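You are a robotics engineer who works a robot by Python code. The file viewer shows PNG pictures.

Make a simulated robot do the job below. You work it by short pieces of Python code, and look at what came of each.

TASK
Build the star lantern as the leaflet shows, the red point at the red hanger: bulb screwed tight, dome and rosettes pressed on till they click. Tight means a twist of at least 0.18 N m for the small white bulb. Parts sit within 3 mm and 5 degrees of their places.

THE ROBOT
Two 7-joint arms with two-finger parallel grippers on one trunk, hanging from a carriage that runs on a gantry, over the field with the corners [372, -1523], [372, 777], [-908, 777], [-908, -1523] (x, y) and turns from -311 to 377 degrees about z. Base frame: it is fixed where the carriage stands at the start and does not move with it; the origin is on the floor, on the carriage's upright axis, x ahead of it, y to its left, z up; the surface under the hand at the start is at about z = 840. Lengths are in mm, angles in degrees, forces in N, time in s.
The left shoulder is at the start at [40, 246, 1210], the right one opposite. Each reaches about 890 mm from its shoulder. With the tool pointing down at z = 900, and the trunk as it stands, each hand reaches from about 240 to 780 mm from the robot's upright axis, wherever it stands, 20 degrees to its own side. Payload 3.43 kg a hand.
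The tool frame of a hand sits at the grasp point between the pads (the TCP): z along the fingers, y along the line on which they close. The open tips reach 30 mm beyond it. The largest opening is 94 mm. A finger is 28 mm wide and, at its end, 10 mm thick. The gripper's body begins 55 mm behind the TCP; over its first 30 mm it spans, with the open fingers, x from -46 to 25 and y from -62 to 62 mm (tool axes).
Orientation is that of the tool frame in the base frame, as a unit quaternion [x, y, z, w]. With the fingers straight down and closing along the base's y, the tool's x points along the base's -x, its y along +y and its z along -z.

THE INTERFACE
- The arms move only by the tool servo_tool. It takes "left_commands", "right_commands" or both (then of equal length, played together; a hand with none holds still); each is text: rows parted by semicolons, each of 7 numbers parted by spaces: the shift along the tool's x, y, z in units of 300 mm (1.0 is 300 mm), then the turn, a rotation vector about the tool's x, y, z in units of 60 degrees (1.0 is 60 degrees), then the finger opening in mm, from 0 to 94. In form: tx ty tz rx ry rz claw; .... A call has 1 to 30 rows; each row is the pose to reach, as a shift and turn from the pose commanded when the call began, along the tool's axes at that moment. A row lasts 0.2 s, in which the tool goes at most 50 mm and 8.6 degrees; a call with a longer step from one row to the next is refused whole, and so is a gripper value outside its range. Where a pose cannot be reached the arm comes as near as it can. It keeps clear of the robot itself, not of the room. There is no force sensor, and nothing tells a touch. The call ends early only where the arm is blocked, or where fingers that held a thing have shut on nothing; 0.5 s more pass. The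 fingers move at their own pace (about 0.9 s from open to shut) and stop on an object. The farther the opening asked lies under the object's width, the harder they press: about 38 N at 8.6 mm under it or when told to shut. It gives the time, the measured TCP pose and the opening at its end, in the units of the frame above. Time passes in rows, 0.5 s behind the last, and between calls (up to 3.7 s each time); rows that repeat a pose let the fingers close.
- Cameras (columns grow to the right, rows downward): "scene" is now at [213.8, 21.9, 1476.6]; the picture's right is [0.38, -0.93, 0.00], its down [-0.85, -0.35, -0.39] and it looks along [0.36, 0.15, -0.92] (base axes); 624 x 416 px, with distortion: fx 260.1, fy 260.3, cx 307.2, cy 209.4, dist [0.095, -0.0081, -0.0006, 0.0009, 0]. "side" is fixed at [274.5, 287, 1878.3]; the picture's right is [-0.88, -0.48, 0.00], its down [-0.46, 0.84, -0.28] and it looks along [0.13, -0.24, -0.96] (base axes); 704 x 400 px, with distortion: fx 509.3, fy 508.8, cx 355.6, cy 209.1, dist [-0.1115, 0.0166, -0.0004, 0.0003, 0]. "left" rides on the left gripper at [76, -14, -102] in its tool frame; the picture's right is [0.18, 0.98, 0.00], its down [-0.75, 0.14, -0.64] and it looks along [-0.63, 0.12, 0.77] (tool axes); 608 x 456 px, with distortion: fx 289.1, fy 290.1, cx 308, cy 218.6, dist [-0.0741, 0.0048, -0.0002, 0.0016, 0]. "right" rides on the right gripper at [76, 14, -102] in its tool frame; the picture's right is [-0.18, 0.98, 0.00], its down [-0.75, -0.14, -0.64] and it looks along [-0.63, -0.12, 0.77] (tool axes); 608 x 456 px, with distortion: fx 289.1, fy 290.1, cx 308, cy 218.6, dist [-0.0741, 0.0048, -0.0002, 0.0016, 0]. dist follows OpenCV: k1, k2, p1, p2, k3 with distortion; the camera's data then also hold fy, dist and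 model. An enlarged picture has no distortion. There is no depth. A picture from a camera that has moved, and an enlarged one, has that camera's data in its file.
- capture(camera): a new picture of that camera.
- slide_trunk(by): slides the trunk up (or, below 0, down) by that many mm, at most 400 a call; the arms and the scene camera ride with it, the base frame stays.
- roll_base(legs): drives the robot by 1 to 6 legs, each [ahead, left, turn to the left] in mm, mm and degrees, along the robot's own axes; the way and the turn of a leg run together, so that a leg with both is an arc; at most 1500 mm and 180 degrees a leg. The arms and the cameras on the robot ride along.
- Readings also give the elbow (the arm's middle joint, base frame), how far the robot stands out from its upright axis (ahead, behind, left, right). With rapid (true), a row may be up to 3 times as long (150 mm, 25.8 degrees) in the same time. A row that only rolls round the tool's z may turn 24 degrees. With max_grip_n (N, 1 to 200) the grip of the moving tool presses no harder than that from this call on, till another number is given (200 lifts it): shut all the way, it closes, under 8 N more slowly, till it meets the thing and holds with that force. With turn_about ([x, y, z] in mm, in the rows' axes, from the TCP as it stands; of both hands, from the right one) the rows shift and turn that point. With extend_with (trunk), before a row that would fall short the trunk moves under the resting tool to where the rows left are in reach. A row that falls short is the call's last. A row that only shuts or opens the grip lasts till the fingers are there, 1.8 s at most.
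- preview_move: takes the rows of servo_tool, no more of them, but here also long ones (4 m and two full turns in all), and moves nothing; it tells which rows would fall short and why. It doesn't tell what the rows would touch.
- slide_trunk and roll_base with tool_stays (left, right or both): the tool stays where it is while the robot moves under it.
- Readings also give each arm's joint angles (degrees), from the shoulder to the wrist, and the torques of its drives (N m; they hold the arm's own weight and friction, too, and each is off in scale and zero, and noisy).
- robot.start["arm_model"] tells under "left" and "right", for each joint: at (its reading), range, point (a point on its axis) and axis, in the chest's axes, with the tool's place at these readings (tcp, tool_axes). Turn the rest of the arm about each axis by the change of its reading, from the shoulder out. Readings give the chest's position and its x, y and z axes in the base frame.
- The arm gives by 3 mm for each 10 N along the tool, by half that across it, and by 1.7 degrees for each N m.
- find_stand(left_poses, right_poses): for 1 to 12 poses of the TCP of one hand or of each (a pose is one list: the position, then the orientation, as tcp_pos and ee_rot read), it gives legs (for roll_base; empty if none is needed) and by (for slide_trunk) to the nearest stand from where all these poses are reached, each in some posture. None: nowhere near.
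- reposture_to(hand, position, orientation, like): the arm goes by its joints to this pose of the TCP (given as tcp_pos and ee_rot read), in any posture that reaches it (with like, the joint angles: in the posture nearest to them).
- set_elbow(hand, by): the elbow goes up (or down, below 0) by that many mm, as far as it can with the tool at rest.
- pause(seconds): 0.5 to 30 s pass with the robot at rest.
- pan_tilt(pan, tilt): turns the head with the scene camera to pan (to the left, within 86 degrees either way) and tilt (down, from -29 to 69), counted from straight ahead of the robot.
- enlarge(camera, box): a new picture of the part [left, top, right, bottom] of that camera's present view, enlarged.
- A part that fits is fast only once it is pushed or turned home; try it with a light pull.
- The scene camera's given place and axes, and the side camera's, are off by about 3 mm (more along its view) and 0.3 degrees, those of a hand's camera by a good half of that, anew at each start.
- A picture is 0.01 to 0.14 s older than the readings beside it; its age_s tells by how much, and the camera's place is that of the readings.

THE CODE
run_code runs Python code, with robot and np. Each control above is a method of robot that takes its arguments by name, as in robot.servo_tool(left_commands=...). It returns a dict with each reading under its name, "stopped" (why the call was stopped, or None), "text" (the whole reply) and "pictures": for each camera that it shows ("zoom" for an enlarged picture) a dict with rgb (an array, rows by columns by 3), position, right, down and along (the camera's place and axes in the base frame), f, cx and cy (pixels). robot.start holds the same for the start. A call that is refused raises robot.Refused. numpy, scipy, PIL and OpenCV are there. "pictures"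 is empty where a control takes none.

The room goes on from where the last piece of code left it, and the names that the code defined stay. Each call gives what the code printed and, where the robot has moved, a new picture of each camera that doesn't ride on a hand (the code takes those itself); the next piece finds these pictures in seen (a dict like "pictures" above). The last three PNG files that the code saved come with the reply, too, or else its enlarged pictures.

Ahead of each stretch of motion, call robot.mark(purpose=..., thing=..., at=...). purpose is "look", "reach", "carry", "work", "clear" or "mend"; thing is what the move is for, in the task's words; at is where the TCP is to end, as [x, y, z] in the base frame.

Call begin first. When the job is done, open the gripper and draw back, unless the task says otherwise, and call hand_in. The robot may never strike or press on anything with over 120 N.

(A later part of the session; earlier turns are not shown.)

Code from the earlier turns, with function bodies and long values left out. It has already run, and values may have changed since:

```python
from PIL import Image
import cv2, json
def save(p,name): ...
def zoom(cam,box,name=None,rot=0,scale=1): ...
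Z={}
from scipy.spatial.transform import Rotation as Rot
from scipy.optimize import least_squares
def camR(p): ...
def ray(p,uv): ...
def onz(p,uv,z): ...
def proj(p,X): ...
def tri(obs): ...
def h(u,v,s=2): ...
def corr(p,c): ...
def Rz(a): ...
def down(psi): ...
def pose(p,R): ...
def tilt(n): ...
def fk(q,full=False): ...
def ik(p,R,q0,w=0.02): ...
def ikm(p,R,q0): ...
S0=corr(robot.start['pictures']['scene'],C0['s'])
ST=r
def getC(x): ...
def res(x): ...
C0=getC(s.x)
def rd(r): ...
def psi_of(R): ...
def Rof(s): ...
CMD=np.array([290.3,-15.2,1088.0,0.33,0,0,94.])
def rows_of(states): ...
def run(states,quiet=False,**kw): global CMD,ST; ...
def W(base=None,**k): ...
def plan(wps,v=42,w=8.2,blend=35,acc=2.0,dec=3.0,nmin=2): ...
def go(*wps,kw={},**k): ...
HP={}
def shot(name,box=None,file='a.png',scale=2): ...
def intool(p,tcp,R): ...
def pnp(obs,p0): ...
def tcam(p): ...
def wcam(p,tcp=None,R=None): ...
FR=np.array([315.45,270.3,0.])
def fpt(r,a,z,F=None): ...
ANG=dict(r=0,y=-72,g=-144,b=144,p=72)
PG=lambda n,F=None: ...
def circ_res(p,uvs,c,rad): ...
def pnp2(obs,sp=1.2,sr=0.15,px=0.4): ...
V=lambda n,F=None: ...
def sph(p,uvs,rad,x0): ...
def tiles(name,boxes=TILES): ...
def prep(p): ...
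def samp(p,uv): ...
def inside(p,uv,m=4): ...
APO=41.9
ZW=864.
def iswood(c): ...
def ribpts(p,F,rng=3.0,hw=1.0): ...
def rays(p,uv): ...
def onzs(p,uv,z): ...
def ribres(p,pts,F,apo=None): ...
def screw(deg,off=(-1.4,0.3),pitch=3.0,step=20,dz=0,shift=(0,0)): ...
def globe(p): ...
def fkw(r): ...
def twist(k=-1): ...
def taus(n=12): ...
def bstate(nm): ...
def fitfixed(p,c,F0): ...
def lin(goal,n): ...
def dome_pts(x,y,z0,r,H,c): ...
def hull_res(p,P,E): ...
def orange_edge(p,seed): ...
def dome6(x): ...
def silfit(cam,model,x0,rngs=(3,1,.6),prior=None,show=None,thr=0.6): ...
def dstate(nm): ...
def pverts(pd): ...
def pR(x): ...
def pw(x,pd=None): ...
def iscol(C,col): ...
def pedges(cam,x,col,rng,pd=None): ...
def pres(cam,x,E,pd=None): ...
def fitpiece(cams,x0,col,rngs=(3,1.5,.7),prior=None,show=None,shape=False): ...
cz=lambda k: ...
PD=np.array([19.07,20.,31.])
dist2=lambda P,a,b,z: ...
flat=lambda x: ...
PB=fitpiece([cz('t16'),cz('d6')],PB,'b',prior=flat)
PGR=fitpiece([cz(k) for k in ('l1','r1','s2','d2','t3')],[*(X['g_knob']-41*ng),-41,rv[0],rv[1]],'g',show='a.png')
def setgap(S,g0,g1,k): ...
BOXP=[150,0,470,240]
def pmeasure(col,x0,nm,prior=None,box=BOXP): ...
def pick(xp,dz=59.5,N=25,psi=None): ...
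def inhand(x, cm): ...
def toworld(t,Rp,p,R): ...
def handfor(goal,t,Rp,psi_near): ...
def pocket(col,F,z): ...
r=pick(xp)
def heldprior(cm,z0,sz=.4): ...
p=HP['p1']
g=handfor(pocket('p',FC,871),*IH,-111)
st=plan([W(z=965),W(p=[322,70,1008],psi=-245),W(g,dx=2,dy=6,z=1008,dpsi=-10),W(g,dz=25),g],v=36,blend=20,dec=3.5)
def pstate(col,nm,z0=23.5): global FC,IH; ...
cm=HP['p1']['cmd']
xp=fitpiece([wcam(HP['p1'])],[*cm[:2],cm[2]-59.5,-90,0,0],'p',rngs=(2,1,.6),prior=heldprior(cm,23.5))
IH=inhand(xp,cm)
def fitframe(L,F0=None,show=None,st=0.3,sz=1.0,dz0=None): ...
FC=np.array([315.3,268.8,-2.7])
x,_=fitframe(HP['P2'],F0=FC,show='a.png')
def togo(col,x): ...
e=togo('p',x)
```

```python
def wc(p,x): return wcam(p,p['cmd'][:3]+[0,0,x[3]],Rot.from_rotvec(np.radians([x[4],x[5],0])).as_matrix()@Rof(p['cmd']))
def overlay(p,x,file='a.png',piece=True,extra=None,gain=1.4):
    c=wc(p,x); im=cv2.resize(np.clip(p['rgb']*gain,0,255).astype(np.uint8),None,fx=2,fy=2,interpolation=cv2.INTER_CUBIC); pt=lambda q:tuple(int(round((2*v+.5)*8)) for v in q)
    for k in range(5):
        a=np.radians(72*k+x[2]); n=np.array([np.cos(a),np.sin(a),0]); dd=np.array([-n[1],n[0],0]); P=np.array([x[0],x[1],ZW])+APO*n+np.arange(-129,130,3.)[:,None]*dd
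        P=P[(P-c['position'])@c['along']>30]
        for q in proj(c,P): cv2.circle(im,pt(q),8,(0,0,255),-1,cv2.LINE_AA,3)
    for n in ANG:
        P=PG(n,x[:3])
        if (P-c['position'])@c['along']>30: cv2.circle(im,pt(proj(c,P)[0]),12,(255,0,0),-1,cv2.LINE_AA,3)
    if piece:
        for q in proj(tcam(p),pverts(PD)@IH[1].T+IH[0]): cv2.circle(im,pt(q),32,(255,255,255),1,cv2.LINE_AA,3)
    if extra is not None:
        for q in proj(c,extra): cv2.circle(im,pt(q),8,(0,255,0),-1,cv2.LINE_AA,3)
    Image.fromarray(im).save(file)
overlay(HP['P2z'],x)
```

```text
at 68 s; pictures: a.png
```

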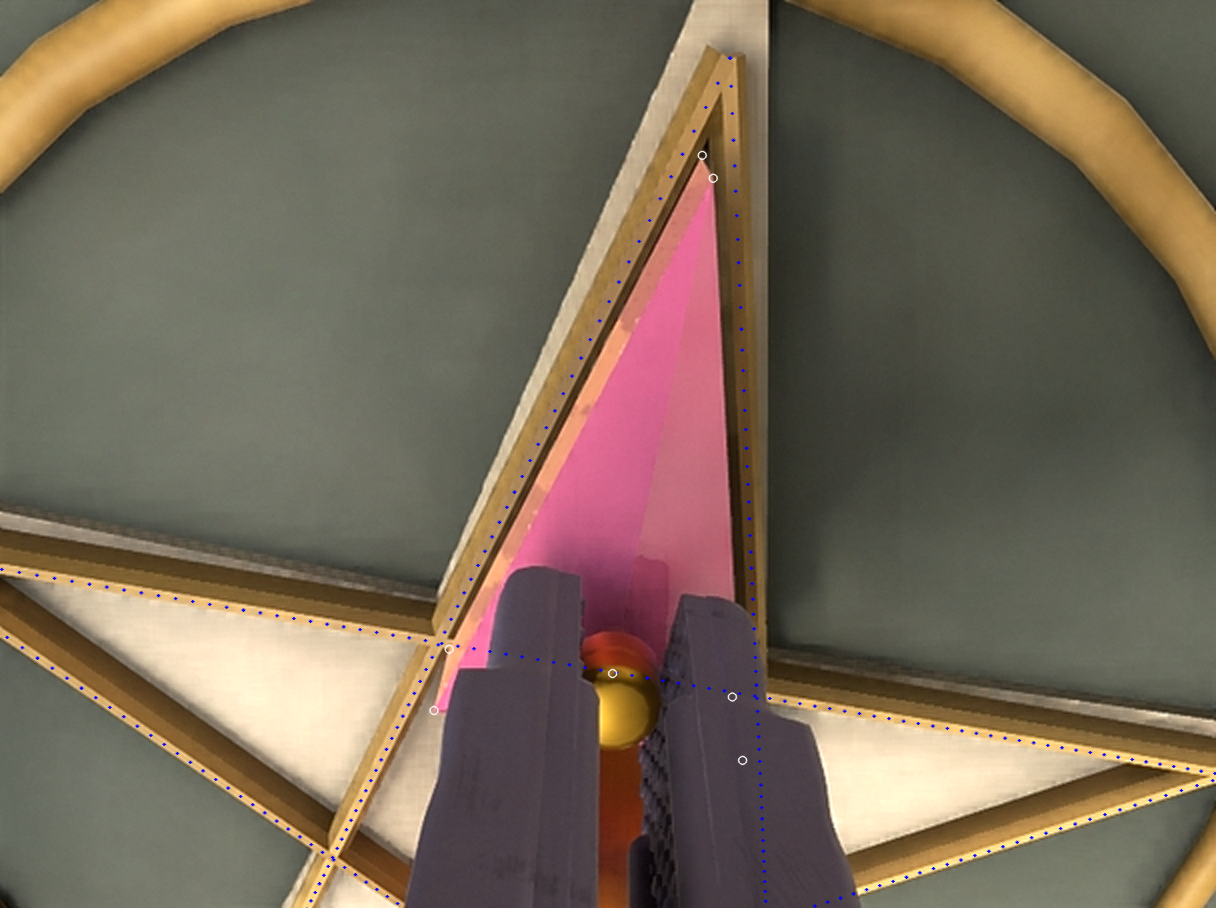

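```python
def lower(e,extra=1.3):
    b=W(dx=e[0],dy=e[1],dpsi=e[3]); z0=CMD[2]; z1=z0+e[2]-extra
    return run([W(b,z=z0+(z1-z0)*f) for f in (.1,.22,.45,.7,.9,1)])
def pstate(col,nm,file='a.png'):
    global FC
    L=tiles(nm); x,_=fitframe(L,F0=FC); overlay(shot(nm+'z',BOXP,None),x,file); return togo(col,x),x
FC=x[:3].copy()
lower(e); e,x=pstate('p','P3')
```

```text
t 69.7 cmd [ 340.19  328.67  913.99 -110.5 ] err [-0.89 -0.77  0.61] [ 0.13  0.04 -0.03] gap 12.5 q [113.8, 65.0, -130.5, 82.4, -73.1, 12.3, -5.2] tau [17.05, -4.77, 7.62, -4.05, -0.09, -0.27, 0.0] chest z 1208.8
frame [316.79 268.89  -2.57] hand z 913.97 (-0.02) tilt [-0.03  0.06] n 115 med 0.029 inl/rib [0, 12, 51, 23, 17]
to go [-0.42  0.25  0.23 -0.08  0.03 -0.06]
at 70 s; pictures: scene, side, a.png
```

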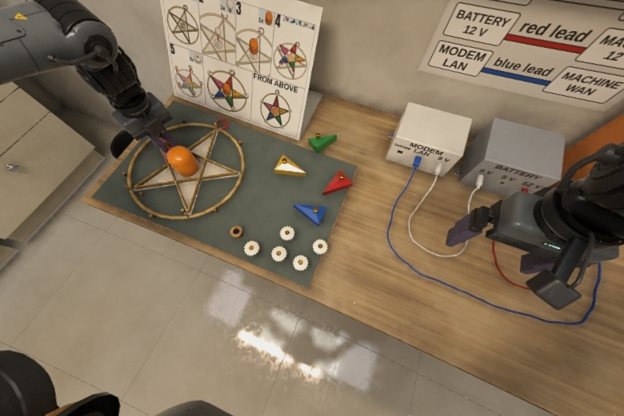

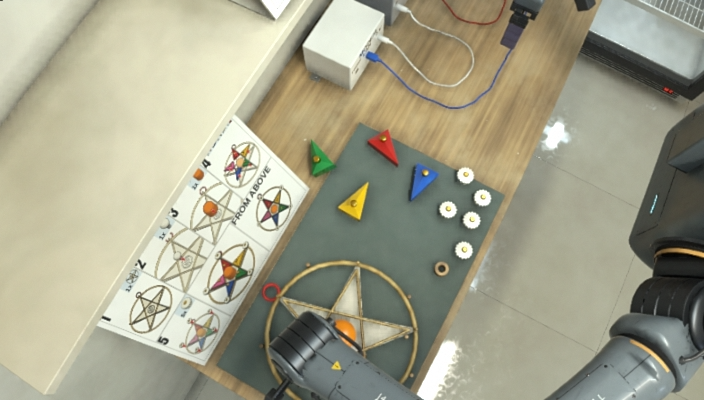

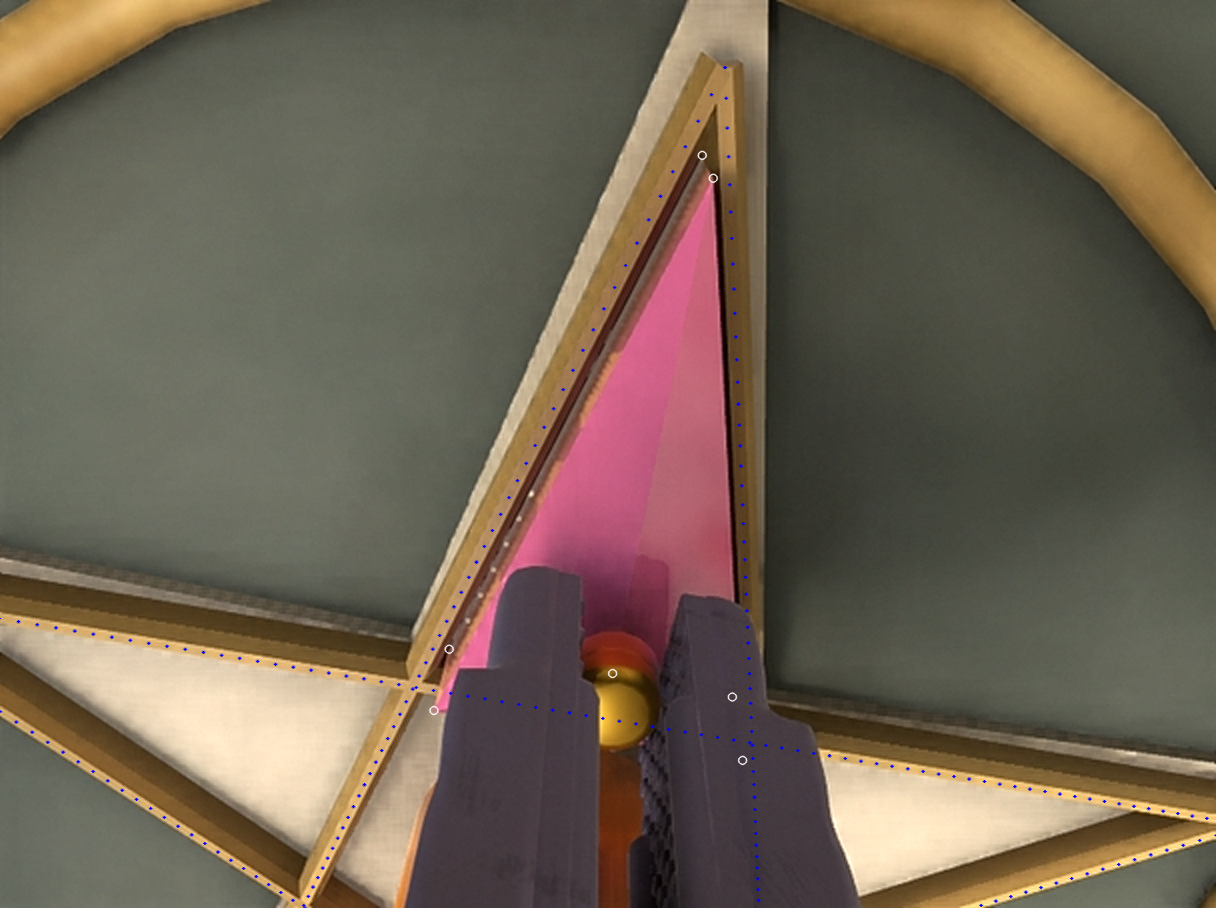

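```python
robot.mark(purpose='clear',thing='pink point',at=[float(CMD[0]),float(CMD[1]),985])
run([W(gap=34)],quiet=True)
robot.mark(purpose='reach',thing='blue point',at=[320.3,-103.6,911])
go(W(z=988),W(p=[322,-65,975],psi=-91,tx=0,ty=0),W(p=[320.3,-104.2,929],psi=-90.1,tx=0,ty=0),v=42,blend=22,dec=3.5)
xp=pmeasure('b',PB,'bl0',prior=lambda x:np.r_[(x[2]-851.5)/1.,x[4:6]/.25])
```

```text
t 74.0 cmd [ 320.3 -104.2  929.   -90.1] err [ 1.4  1.3 -1. ] [ 0.32 -0.    0.1 ] gap 34.5 q [108.0, 22.1, -115.8, 105.9, -67.7, 10.9, 81.8] tau [21.11, 1.93, 7.81, -4.13, 0.0, -0.29, -0.09] chest z 1208.9
piece b [ 320.89 -102.15  851.03   89.86    0.01   -0.18] n 169 med 0.024 inl 167
at 74 s; pictures: scene, side, a.png
```

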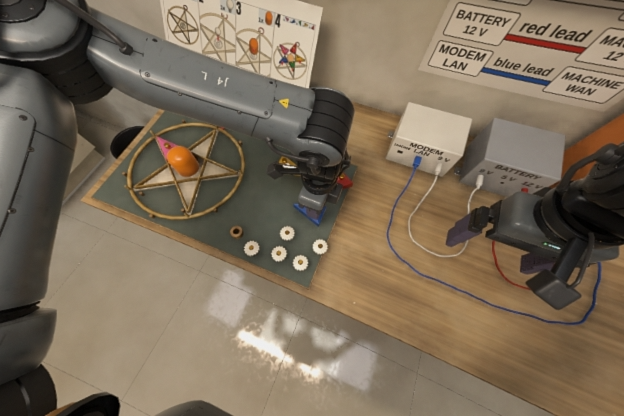

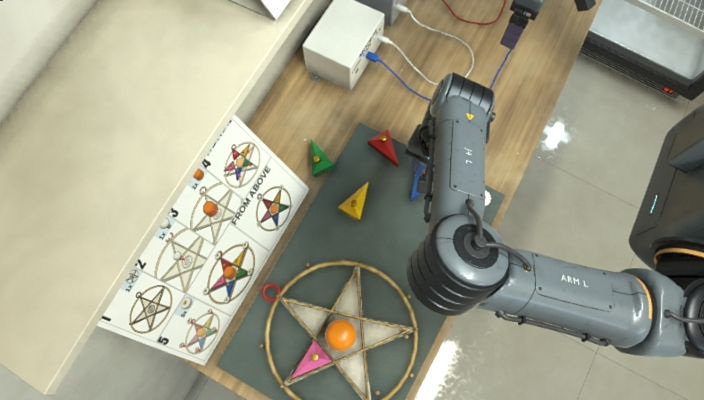

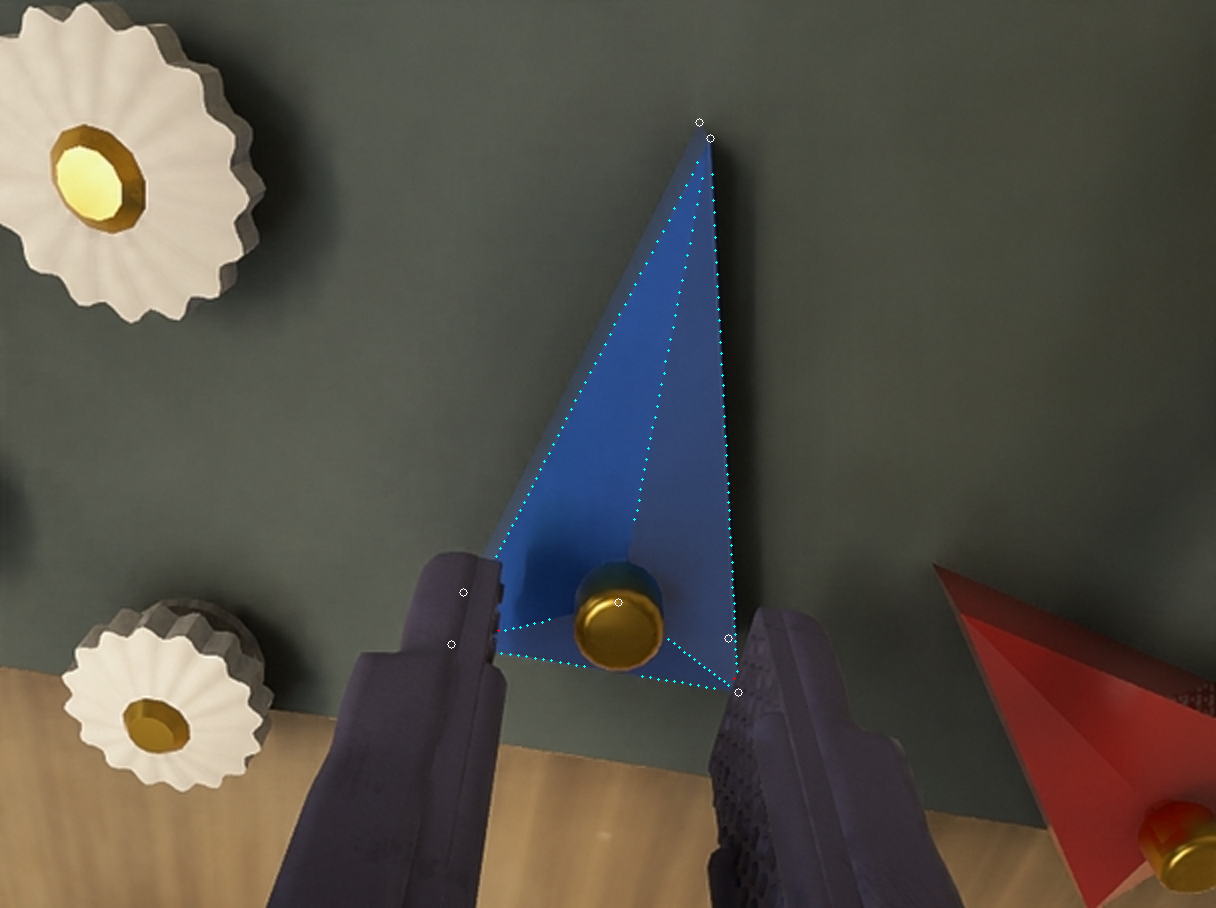

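```python
def heldprior2(cm,z0,x0,stl=.6):
    f=heldprior(cm,z0); return lambda x:np.r_[f(x),(x[4:6]-x0[4:6])/stl*2]
def grab(col,xp,nm):
    global IH
    r=pick(xp); assert 10<r['left_finger_gap']<15
    p=shot(nm,BOXP,None); prep(p); x2=fitpiece([wcam(p)],xp,col,rngs=(2,1,.6),prior=heldprior2(CMD.copy(),23.5,xp),show='b.png'); IH=inhand(x2,CMD); print(IH[0])
    assert np.abs(x2-xp).max()<3
grab('b',xp,'bl1')
FC=np.array([316,269,-2.6]); g=handfor(pocket('b',FC,871.5),*IH,-39); print(g)
robot.mark(purpose='carry',thing='blue point',at=[float(g[0]),float(g[1]),914])
st=plan([W(z=965),W(p=[285,130,1005],psi=-62),W(g,dx=-5,dy=0,z=1002,dpsi=-2),W(g,dz=25),g],v=38,blend=22,dec=3.5)
print(len(st),robot.preview_move(left_commands=rows_of(st))['text']); run(st)
e,x=pstate('b','BL2')
```

```text
t 76.6 cmd [ 320.89 -102.15  910.53  -90.1 ] err [-0.49  0.15 -0.93] [ 0.32 -0.16  0.1 ] gap 12.6 q [106.8, 21.8, -117.9, 105.5, -65.5, 9.5, 81.5] tau [20.39, 1.31, 7.48, -3.86, -0.16, -0.14, -0.04] chest z 1208.3
piece b [ 320.82 -102.66  850.95   89.93    0.07   -0.19] n 121 med 0.03 inl 115
[-0.51 -0.08 59.58]
[265.69 309.52 931.08 -38.63  -0.19   0.06   0.  ]
17 left hand would fall short: row 13 (row 13: joint 3, 5 at its end (1 is at the shoulder); short by 13.0 mm and 1.0 degrees; another posture of the arm reaches the last pose; with extend_with the robot looks for a place from which the rows are in reach)
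t 79.7 cmd [265.69 309.52 931.08 -38.63] err [  0.91 -30.62  69.62] [-0.14  0.04 -6.04] gap 12.6 q [145.8, 73.0, -146.7, 107.3, -83.7, 13.2, 72.4] tau [11.54, -11.8, 8.32, -3.7, -0.11, -0.33, -0.03] chest z 1209.3
frame [317.94 273.44   0.12] hand z 1000.21 (69.13) tilt [-0.18  0.1 ] n 14 med 0.296 inl/rib [4, 1, 1, 0, 0]
to go [  0.21   2.21 -86.03   2.72   0.18  -0.1 ]
at 80 s; pictures: scene, side, b.png, a.png
```

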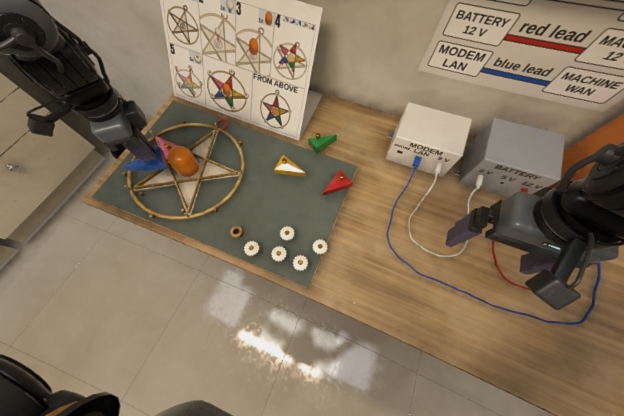

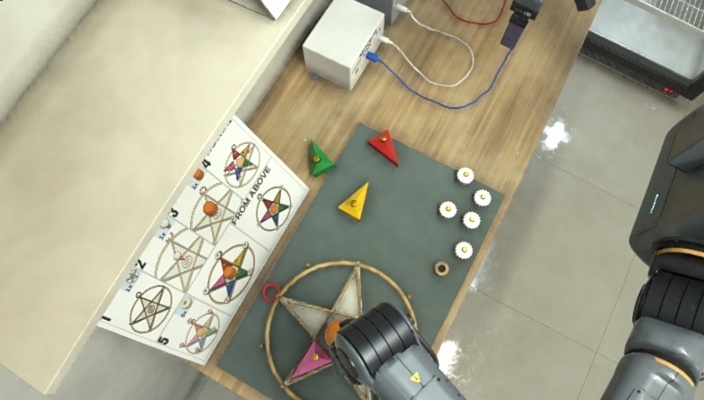

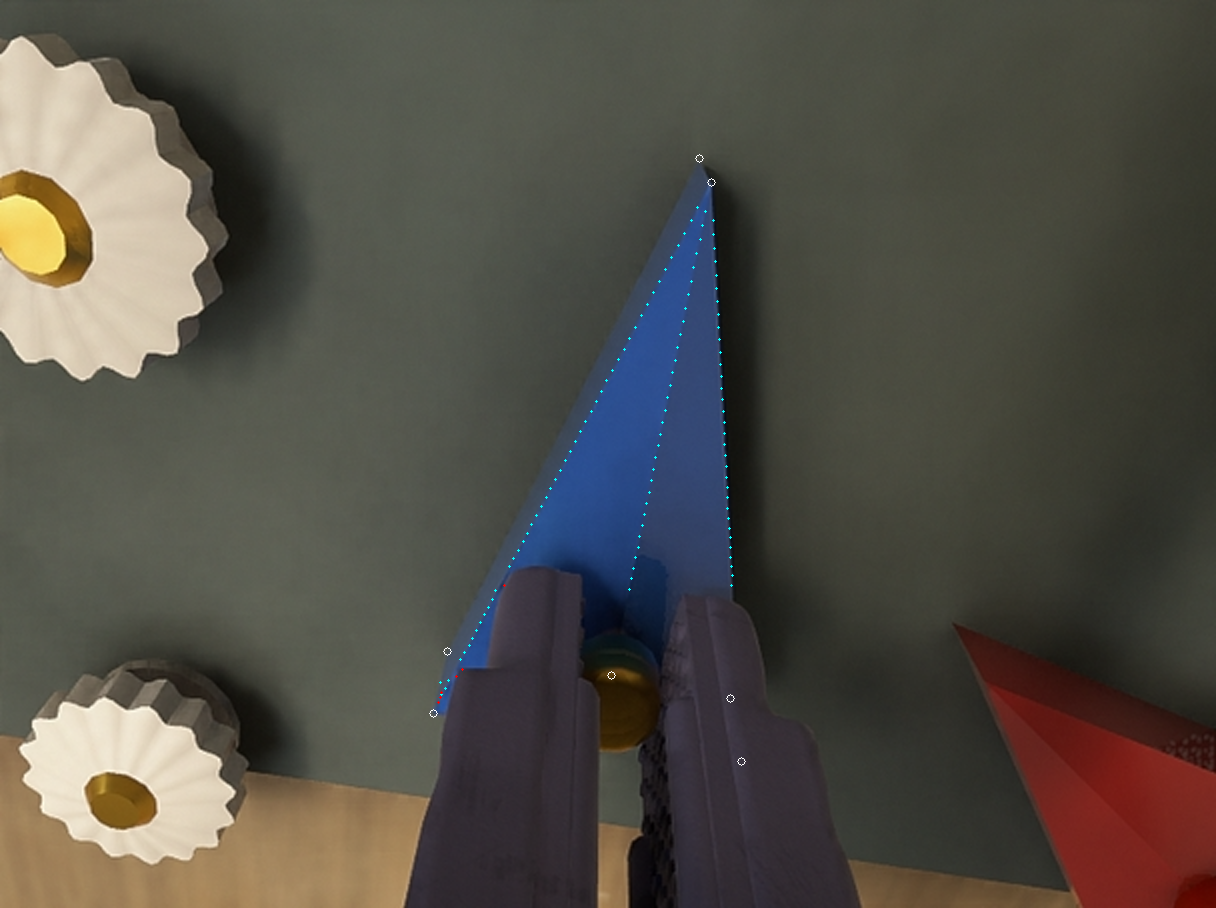

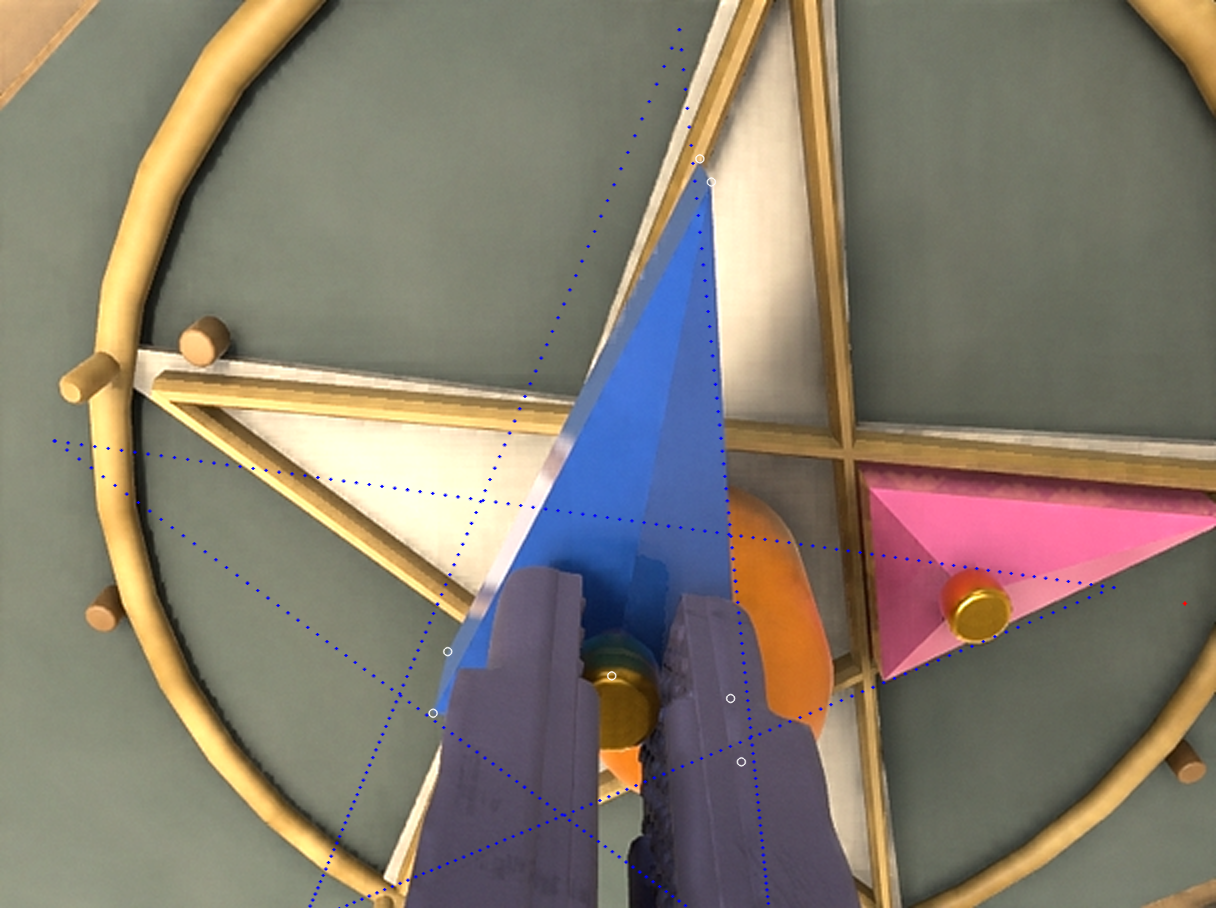

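```python
print(ST['text']); print(np.array(st)[10:14])
p_,R_=rd(ST); CMD=np.r_[p_,psi_of(R_),-.3,.1,0]
st2=plan([W(g,dx=-2,dy=-2,z=968),W(g,dz=18),g],v=25,blend=15)
print(np.array(st2)[:,:4]); print(robot.preview_move(left_commands=rows_of(st2))['text'])
print(robot.preview_move(left_commands='0 0 0 0 0 0 0')['text'])
```

```text
time_s: 79.7
left_tcp_pos: [266.6, 278.9, 1000.7]
left_ee_rot: [0.38, 0.925, -0.003, 0.0]
left_finger_gap: 12.6
left_joint angles: [145.8, 73.0, -146.7, 107.3, -83.7, 13.2, 72.4]
left_joint torques: [11.54, -11.8, 8.32, -3.7, -0.11, -0.33, -0.03]
left_elbow: [-9.5, 360.3, 1293.6]
left hand out of reach, approached as far as the arm can: row 13 (row 13: joint 3, 5 at its end (1 is at the shoulder); short by 13.0 mm and 1.0 degrees)
right_tcp_pos: [289.3, -397.6, 1086.9]
right_ee_rot: [-0.003, 1.0, 0.0, 0.0]
right_finger_gap: 94.1
right_joint angles: [125.1, 40.6, -107.2, 117.5, -83.6, 26.1, 164.4]
right_joint torques: [17.14, -3.11, 6.09, -4.35, 0.22, 0.16, 0.08]
right_elbow: [143.7, -648.8, 1364.2]
left joints allow a turn about the tool's z of: [240.0, -100.0]
trunk travel left (down, up): [-523.0, 258.0]
robot x, y, heading: [-129.3, -207.7, 0.3]
stands out: [470.0, 94.0, 642.0, 518.0]
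chest position: [-132.7, -205.9, 1209.3]
chest axes: [[1.0, 0.0057, 0.0], [-0.0057, 1.0, -0.0002], [0.0, 0.0002, 1.0]]
head pan, tilt: [22.1, 67.1]
[[ 273.46  215.21 1003.58  -51.86   -0.09    0.03    0.  ]
 [ 268.47  252.06 1002.96  -47.47   -0.13    0.04    0.  ]
 [ 263.48  288.9  1002.3   -43.08   -0.17    0.06    0.  ]
 [ 263.21  309.52  978.79  -39.62   -0.19    0.06    0.  ]]
[[266.22 282.65 996.42 -43.88]
 [265.07 293.89 983.57 -41.5 ]
 [264.25 306.88 964.99 -38.86]
 [265.57 309.4  946.29 -38.63]
 [265.69 309.52 934.88 -38.63]
 [265.69 309.52 931.08 -38.63]]
every row is in reach
every row is in reach
at 80 s; pictures: scene, side
```

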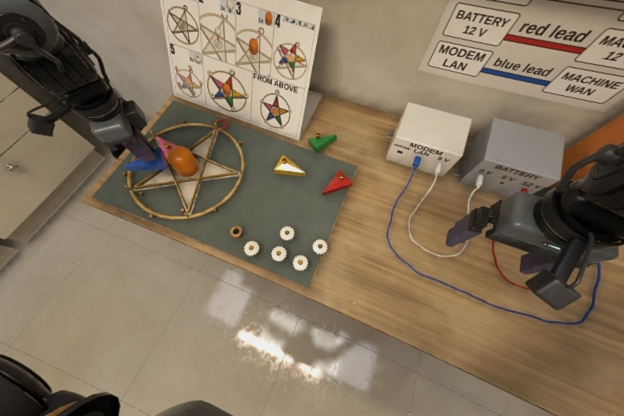

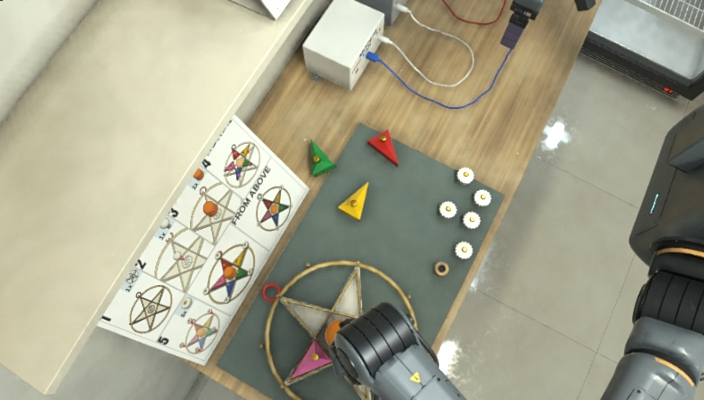

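```python
_run=run
def run(states,quiet=False,check=True,**kw):
    if check:
        t=robot.preview_move(left_commands=rows_of([np.array(s,float) for s in states][:30]))['text']
        if 'every row is in reach' not in t: raise RuntimeError(t)
    r=_run(states,quiet,**kw)
    if 'out of reach' in r['text']: raise RuntimeError(r['text'])
    return r
go(W(g,dx=-2,dy=-2,z=970),W(g,dz=20),W(g,dz=6),v=25,blend=15)
e,x=pstate('b','BL2')
```

```text
t 81.1 cmd [265.69 309.52 937.08 -38.63] err [-0.59 -1.82  0.72] [0.12 0.08 0.2 ] gap 12.6 q [131.0, 77.4, -139.4, 102.3, -79.5, 6.1, 73.0] tau [12.85, -9.44, 8.2, -2.64, -0.17, -0.24, -0.02] chest z 1212.3
frame [316.   271.35  -2.82] hand z 937.82 (0.74) tilt [0.19 0.13] n 127 med 0.027 inl/rib [0, 10, 15, 53, 24]
to go [  0.29   2.34 -23.64  -0.22  -0.19  -0.13]
at 81 s; pictures: scene, side, a.png
```

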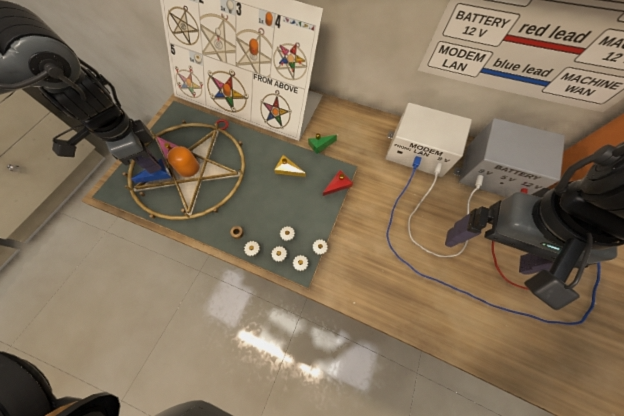

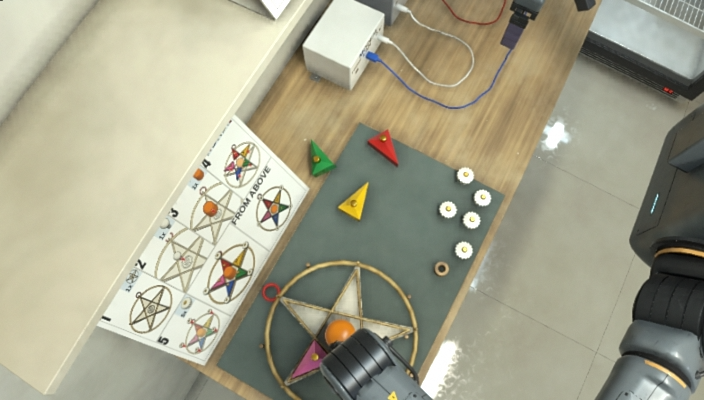

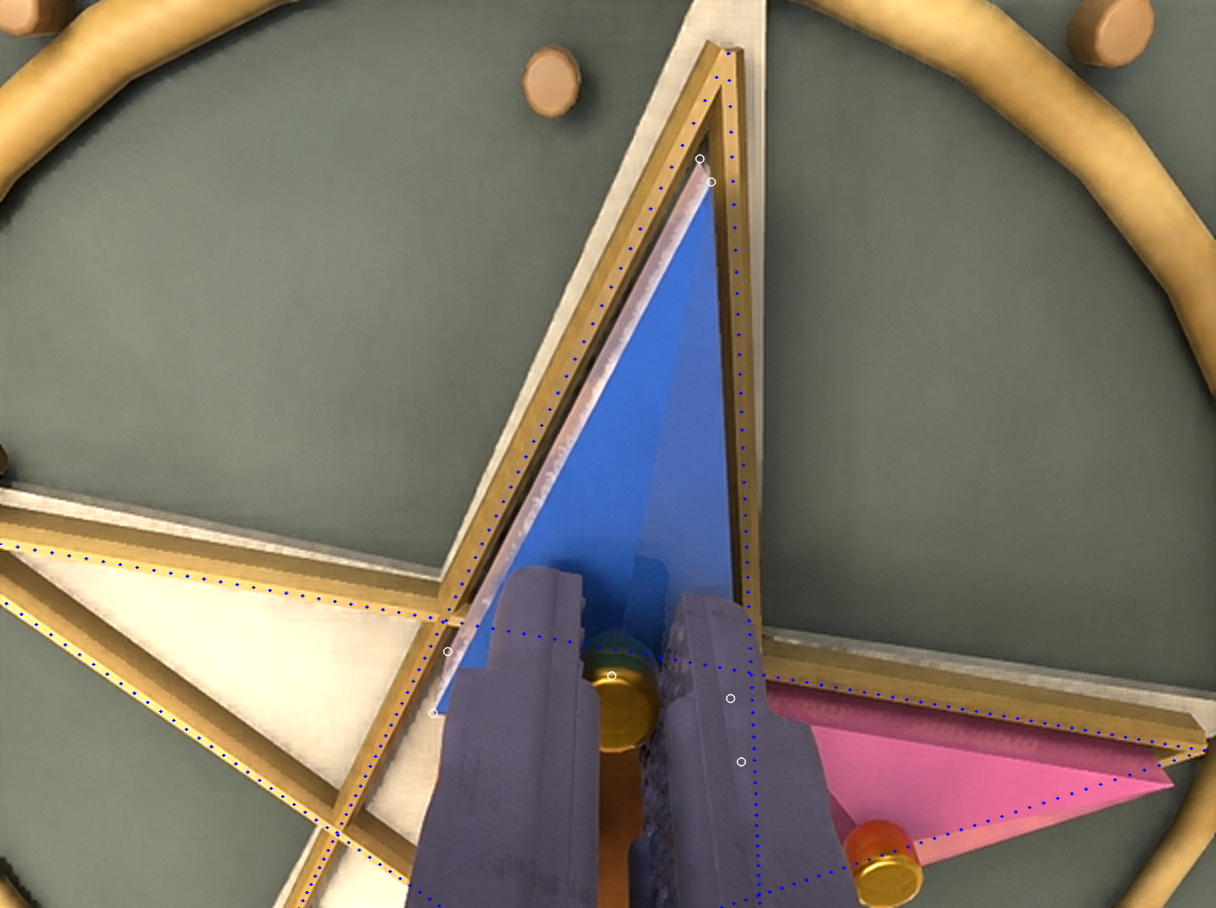

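```python
FC=x[:3].copy()
lower(e); e,x=pstate('b','BL3')
Z['d7']=zoom('side',[270,125,360,200],'b.png',scale=2)
Z['t17']=zoom('scene',[285,105,350,165],'c.png',scale=2)
```

```text
t 82.6 cmd [265.97 311.86 912.13 -38.85] err [-1.67 -2.76  3.17] [ 0.19 -0.06  0.42] gap 12.6 q [120.8, 78.8, -131.2, 101.2, -78.3, 3.6, 71.8] tau [10.75, -7.54, 7.31, -2.95, -0.02, -0.34, 0.02] chest z 1210.9
frame [316.29 271.36  -2.95] hand z 913.96 (1.83) tilt [0.15 0.02] n 103 med 0.026 inl/rib [0, 17, 7, 31, 23]
to go [ 0.27  0.17  0.22 -0.13 -0.15 -0.02]
at 83 s; pictures: scene, side, a.png, b.png, c.png
```

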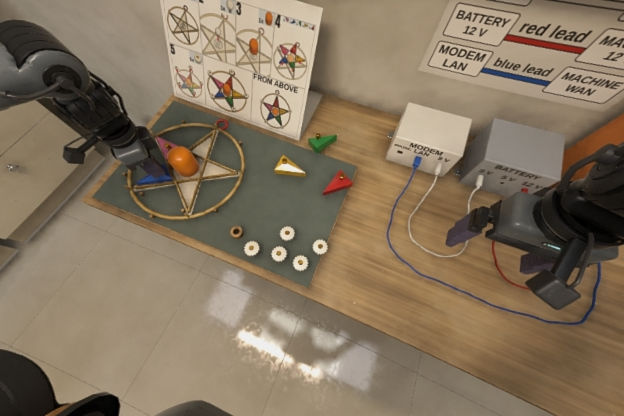

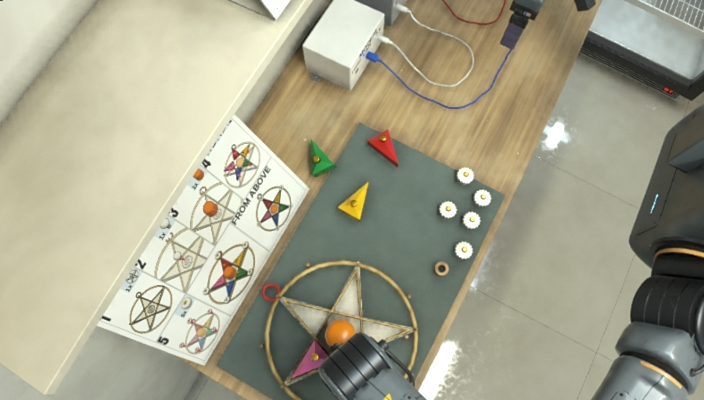

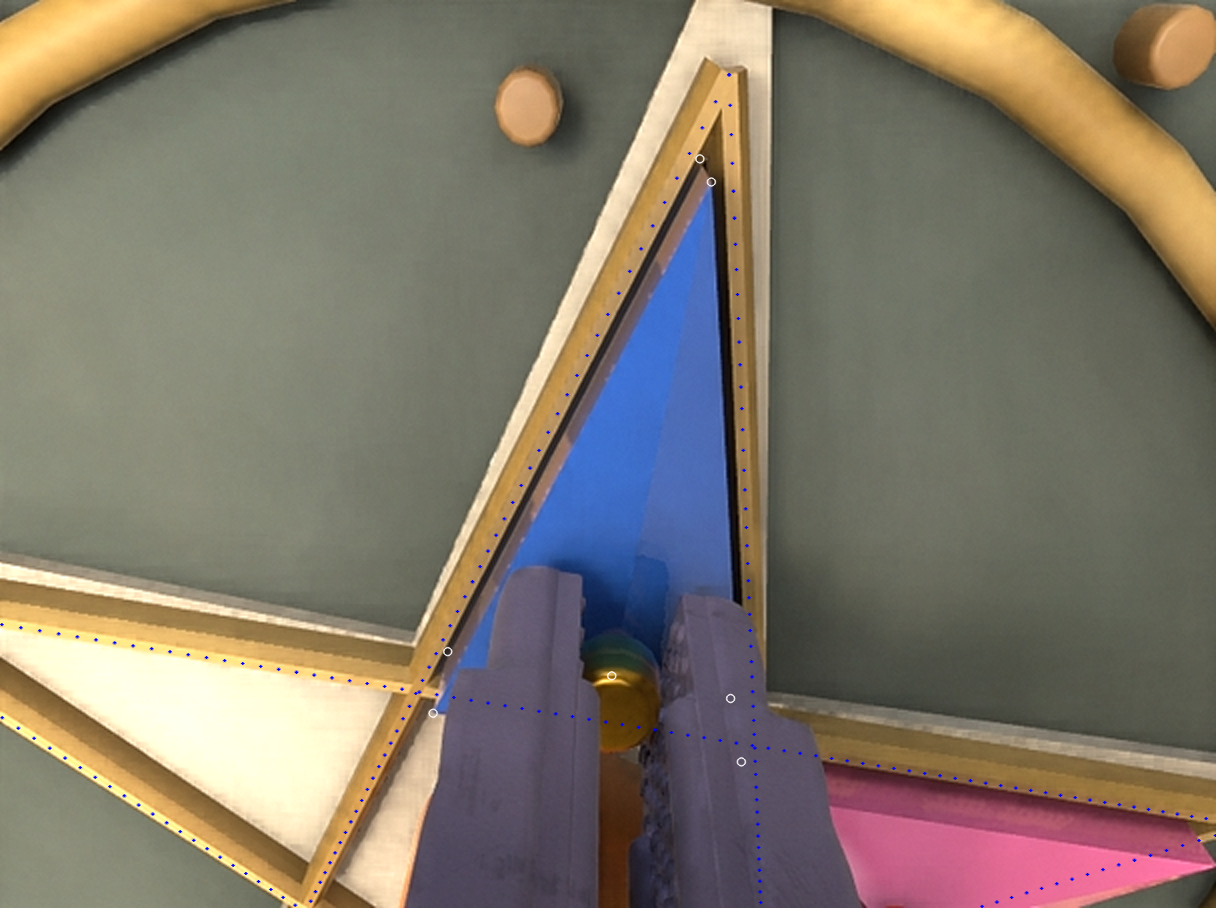

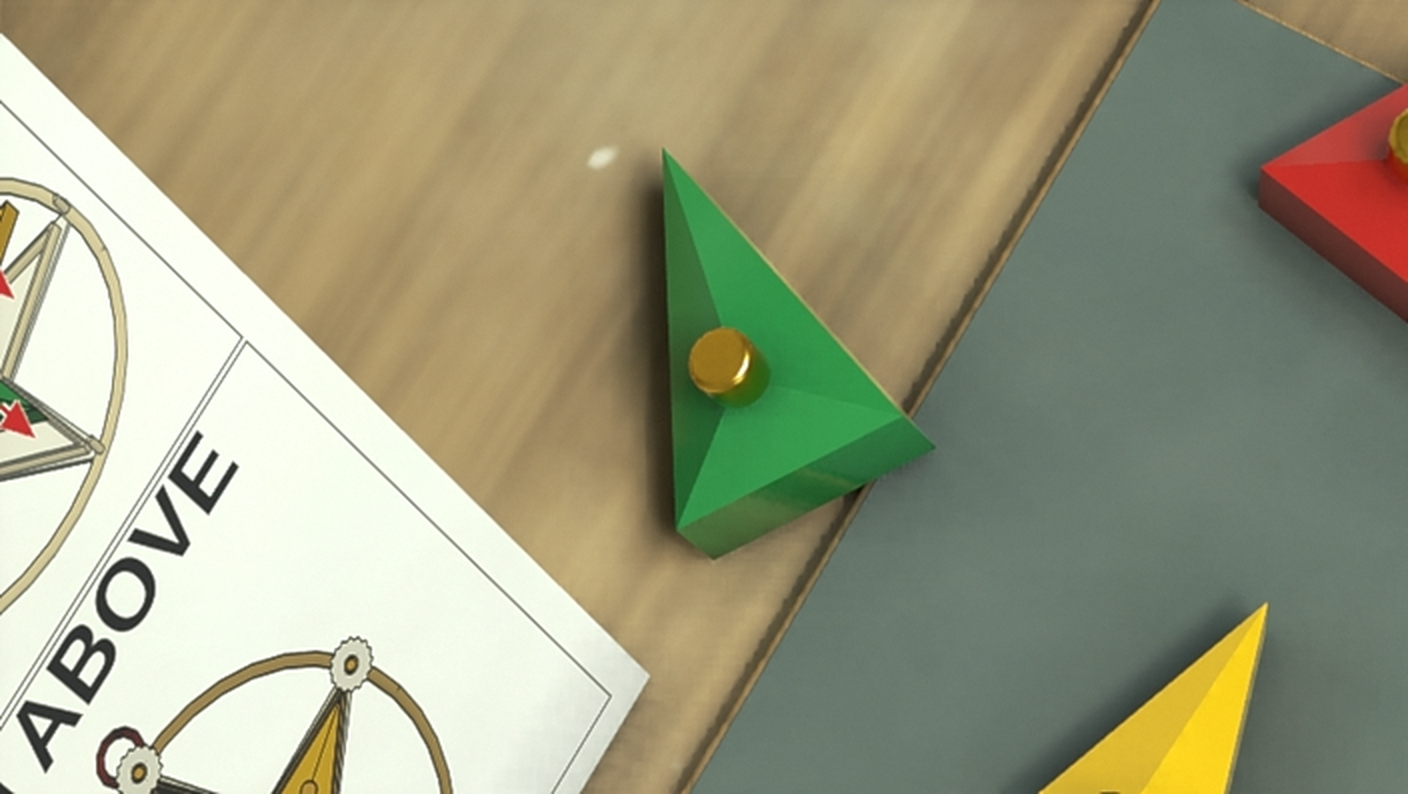

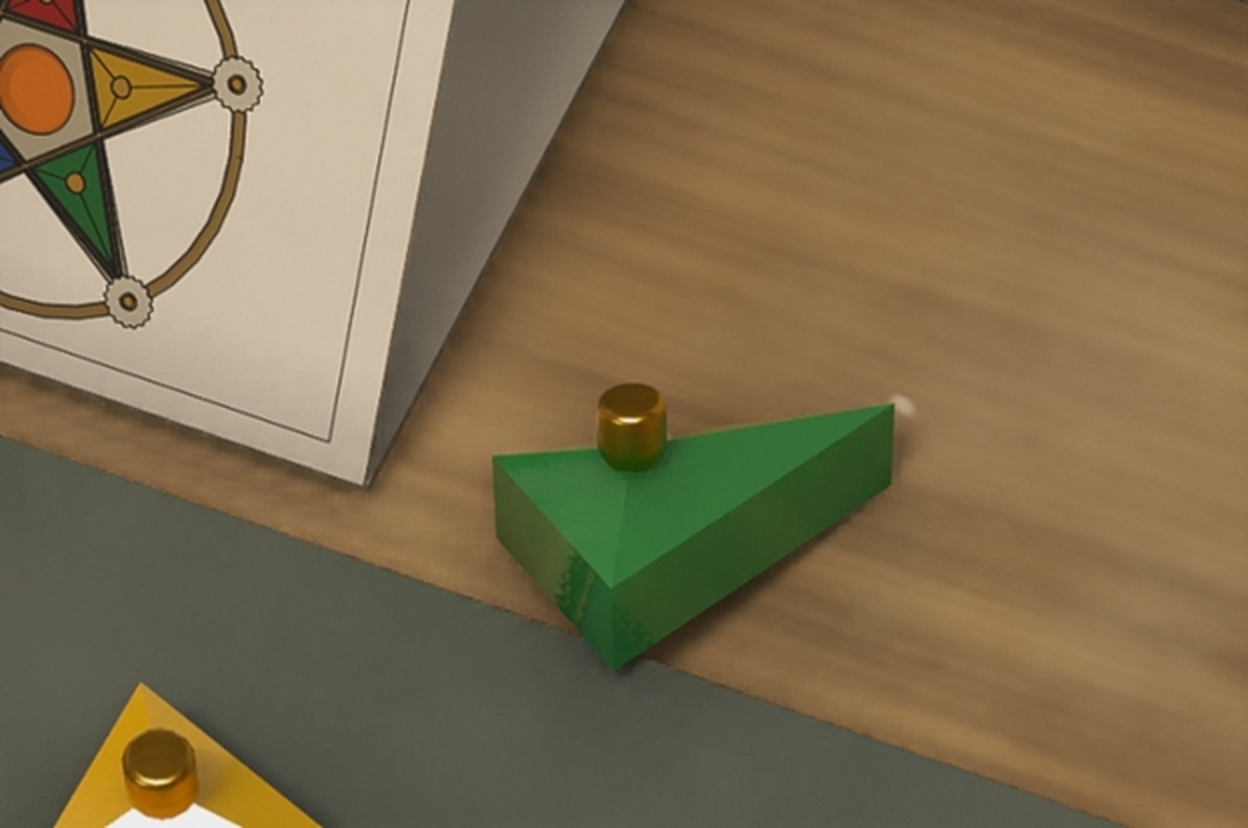

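```python
CMD[:3]+=[-0.8,-2.0,1.5]; FC=np.array([315.5,269.4,-2.8])
PGR=fitpiece([cz(k) for k in ('t17','d7','l1','r1')],PGR,'g')
def surf(x,P):
    Vv=pw(x); z=[]
    for i in range(3):
        n=np.cross(Vv[3+i]-Vv[6],Vv[3+(i+1)%3]-Vv[6]); z.append(Vv[6,2]-((P[:,:2]-Vv[6,:2])@n[:2])/n[2])
    return np.min(z,axis=0)
def green_grip(x):
    ps=np.degrees(np.arctan2(x[5],x[4]))-90; k=x[:3]+pR(x)@[0,0,36.]
    G=np.array([[a,s*b,0] for a in np.arange(-14,14.1,2) for b in (6,8,12,16,25) for s in (-1,1)])@down(ps).T+k
    zt=surf(x,G).max(); print('knob',k,'surface under tips',zt,'psi',ps); return np.array([k[0],k[1],zt+30.6,ps,0,0,CMD[6]])
gg=green_grip(PGR); IHg=inhand(PGR,gg); g=handfor(pocket('g',FC,854.4),*IHg,-70); print(gg,g)
B=Rz(.33);o=np.array([-131.6,-205.6,1210])
for s_ in (gg,W(gg,dz=60),g,W(g,dz=60)):
    q0=np.array([110,50,-125,90,-70,10,130+s_[3]]); print(ikm(B.T@(s_[:3]-o),B.T@Rof(s_),q0))
st=plan([W(z=975,gap=30),W(gg,dx=-35,dy=0,z=960,gap=30),W(gg,dz=20,gap=30)],v=42,blend=20,dec=3.5)
print(len(st),robot.preview_move(left_commands=rows_of(st+[gg,W(gg,dz=60,dx=-5),W(g,dz=60,dx=-10,dy=-15),g]))['text'])
```

```text
piece g [524.79 -29.76 846.63 -40.1   -9.61  15.34] n 603 med 0.118 inl 473
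knob [534.27 -23.82 880.85] surface under tips 874.58671664634 psi 32.05284832473143
[534.27 -23.82 905.19  32.05   0.     0.     0.  ] [259.93 241.64 913.53 -74.65 -17.45  -4.79   0.  ]
(array([  96.08,    3.03, -130.32,   36.93,  -68.54,   35.06,  160.24]), np.float64(0.0034758119197900623))
(array([ 103.72,    3.53, -133.81,   41.94,  -69.47,   40.59,  162.27]), np.float64(0.0035131687755452293))
(array([ 88.03,  86.28, -95.16, 107.31, -72.48,  12.38,  36.88]), np.float64(0.0015172350846829202))
(array([ 107.45,   86.67, -104.49,  108.84,  -81.23,   16.22,   38.81]), np.float64(0.002822613962024507))
15 every row is in reach
at 83 s; pictures: scene, side
```

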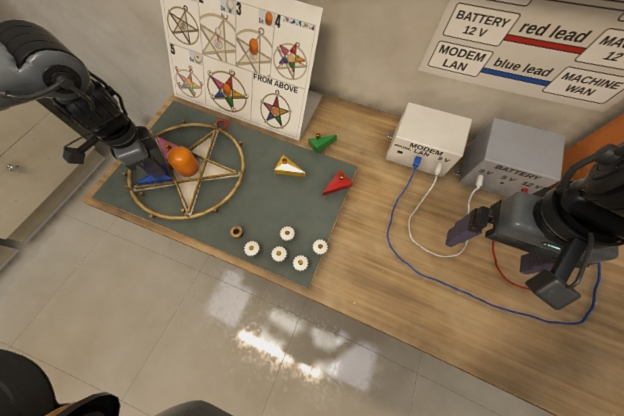

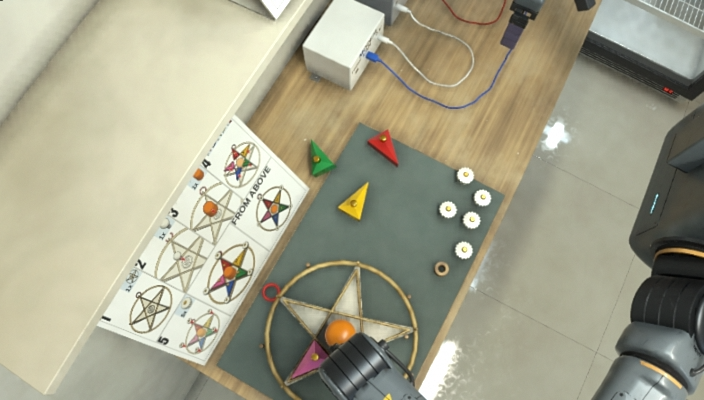

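```python
Tn=corr(seen['scene'],C0['t']); top,er=tri([(S0,(396,77)),(Tn,(322.5,7))]); foot,er2=tri([(cz('t17'),h(368,486)),(cz('d7'),h(650,677))]); print(top,er,foot,er2)
xl=foot[0]+(top[0]-foot[0])*(960-foot[2])/(top[2]-foot[2]); print('leaflet x at z=960',xl); assert xl>568
robot.mark(purpose='clear',thing='blue point',at=[float(CMD[0]),float(CMD[1]),970])
run([W(gap=30)],quiet=True)
robot.mark(purpose='reach',thing='green point',at=[534.3,-23.8,905])
go(W(z=972),W(p=[275,215,978],psi=-22,tx=0,ty=0),W(gg,dx=-35,dy=-3,z=955,gap=30),W(gg,dz=19,gap=30),v=42,blend=22,dec=3.5)
xp=pmeasure('g',PGR,'g0',prior=lambda x:np.r_[(x[2]-PGR[2]-.5)/1.,(x[4:6]-PGR[4:6])/.4],box=[150,30,470,270])
```

```text
[ 672.93   31.83 1108.46] [0.1, 0.1] [524.55  31.31 844.55] [0.5, 0.5]
leaflet x at z=960 589.4588229517176
t 87.1 cmd [534.27 -23.82 924.19  32.05] err [ 1.83 -1.08 -3.29] [0.3  0.21 0.11] gap 29.4 q [96.7, 2.0, -129.6, 34.2, -71.7, 35.8, 157.6] tau [27.69, 1.8, 3.18, -7.21, 0.06, -0.19, -0.01] chest z 1210.6
piece g [524.84 -27.7  843.59 -40.01 -10.65  15.7 ] n 110 med 0.04 inl 99
at 87 s; pictures: scene, side, a.png
```

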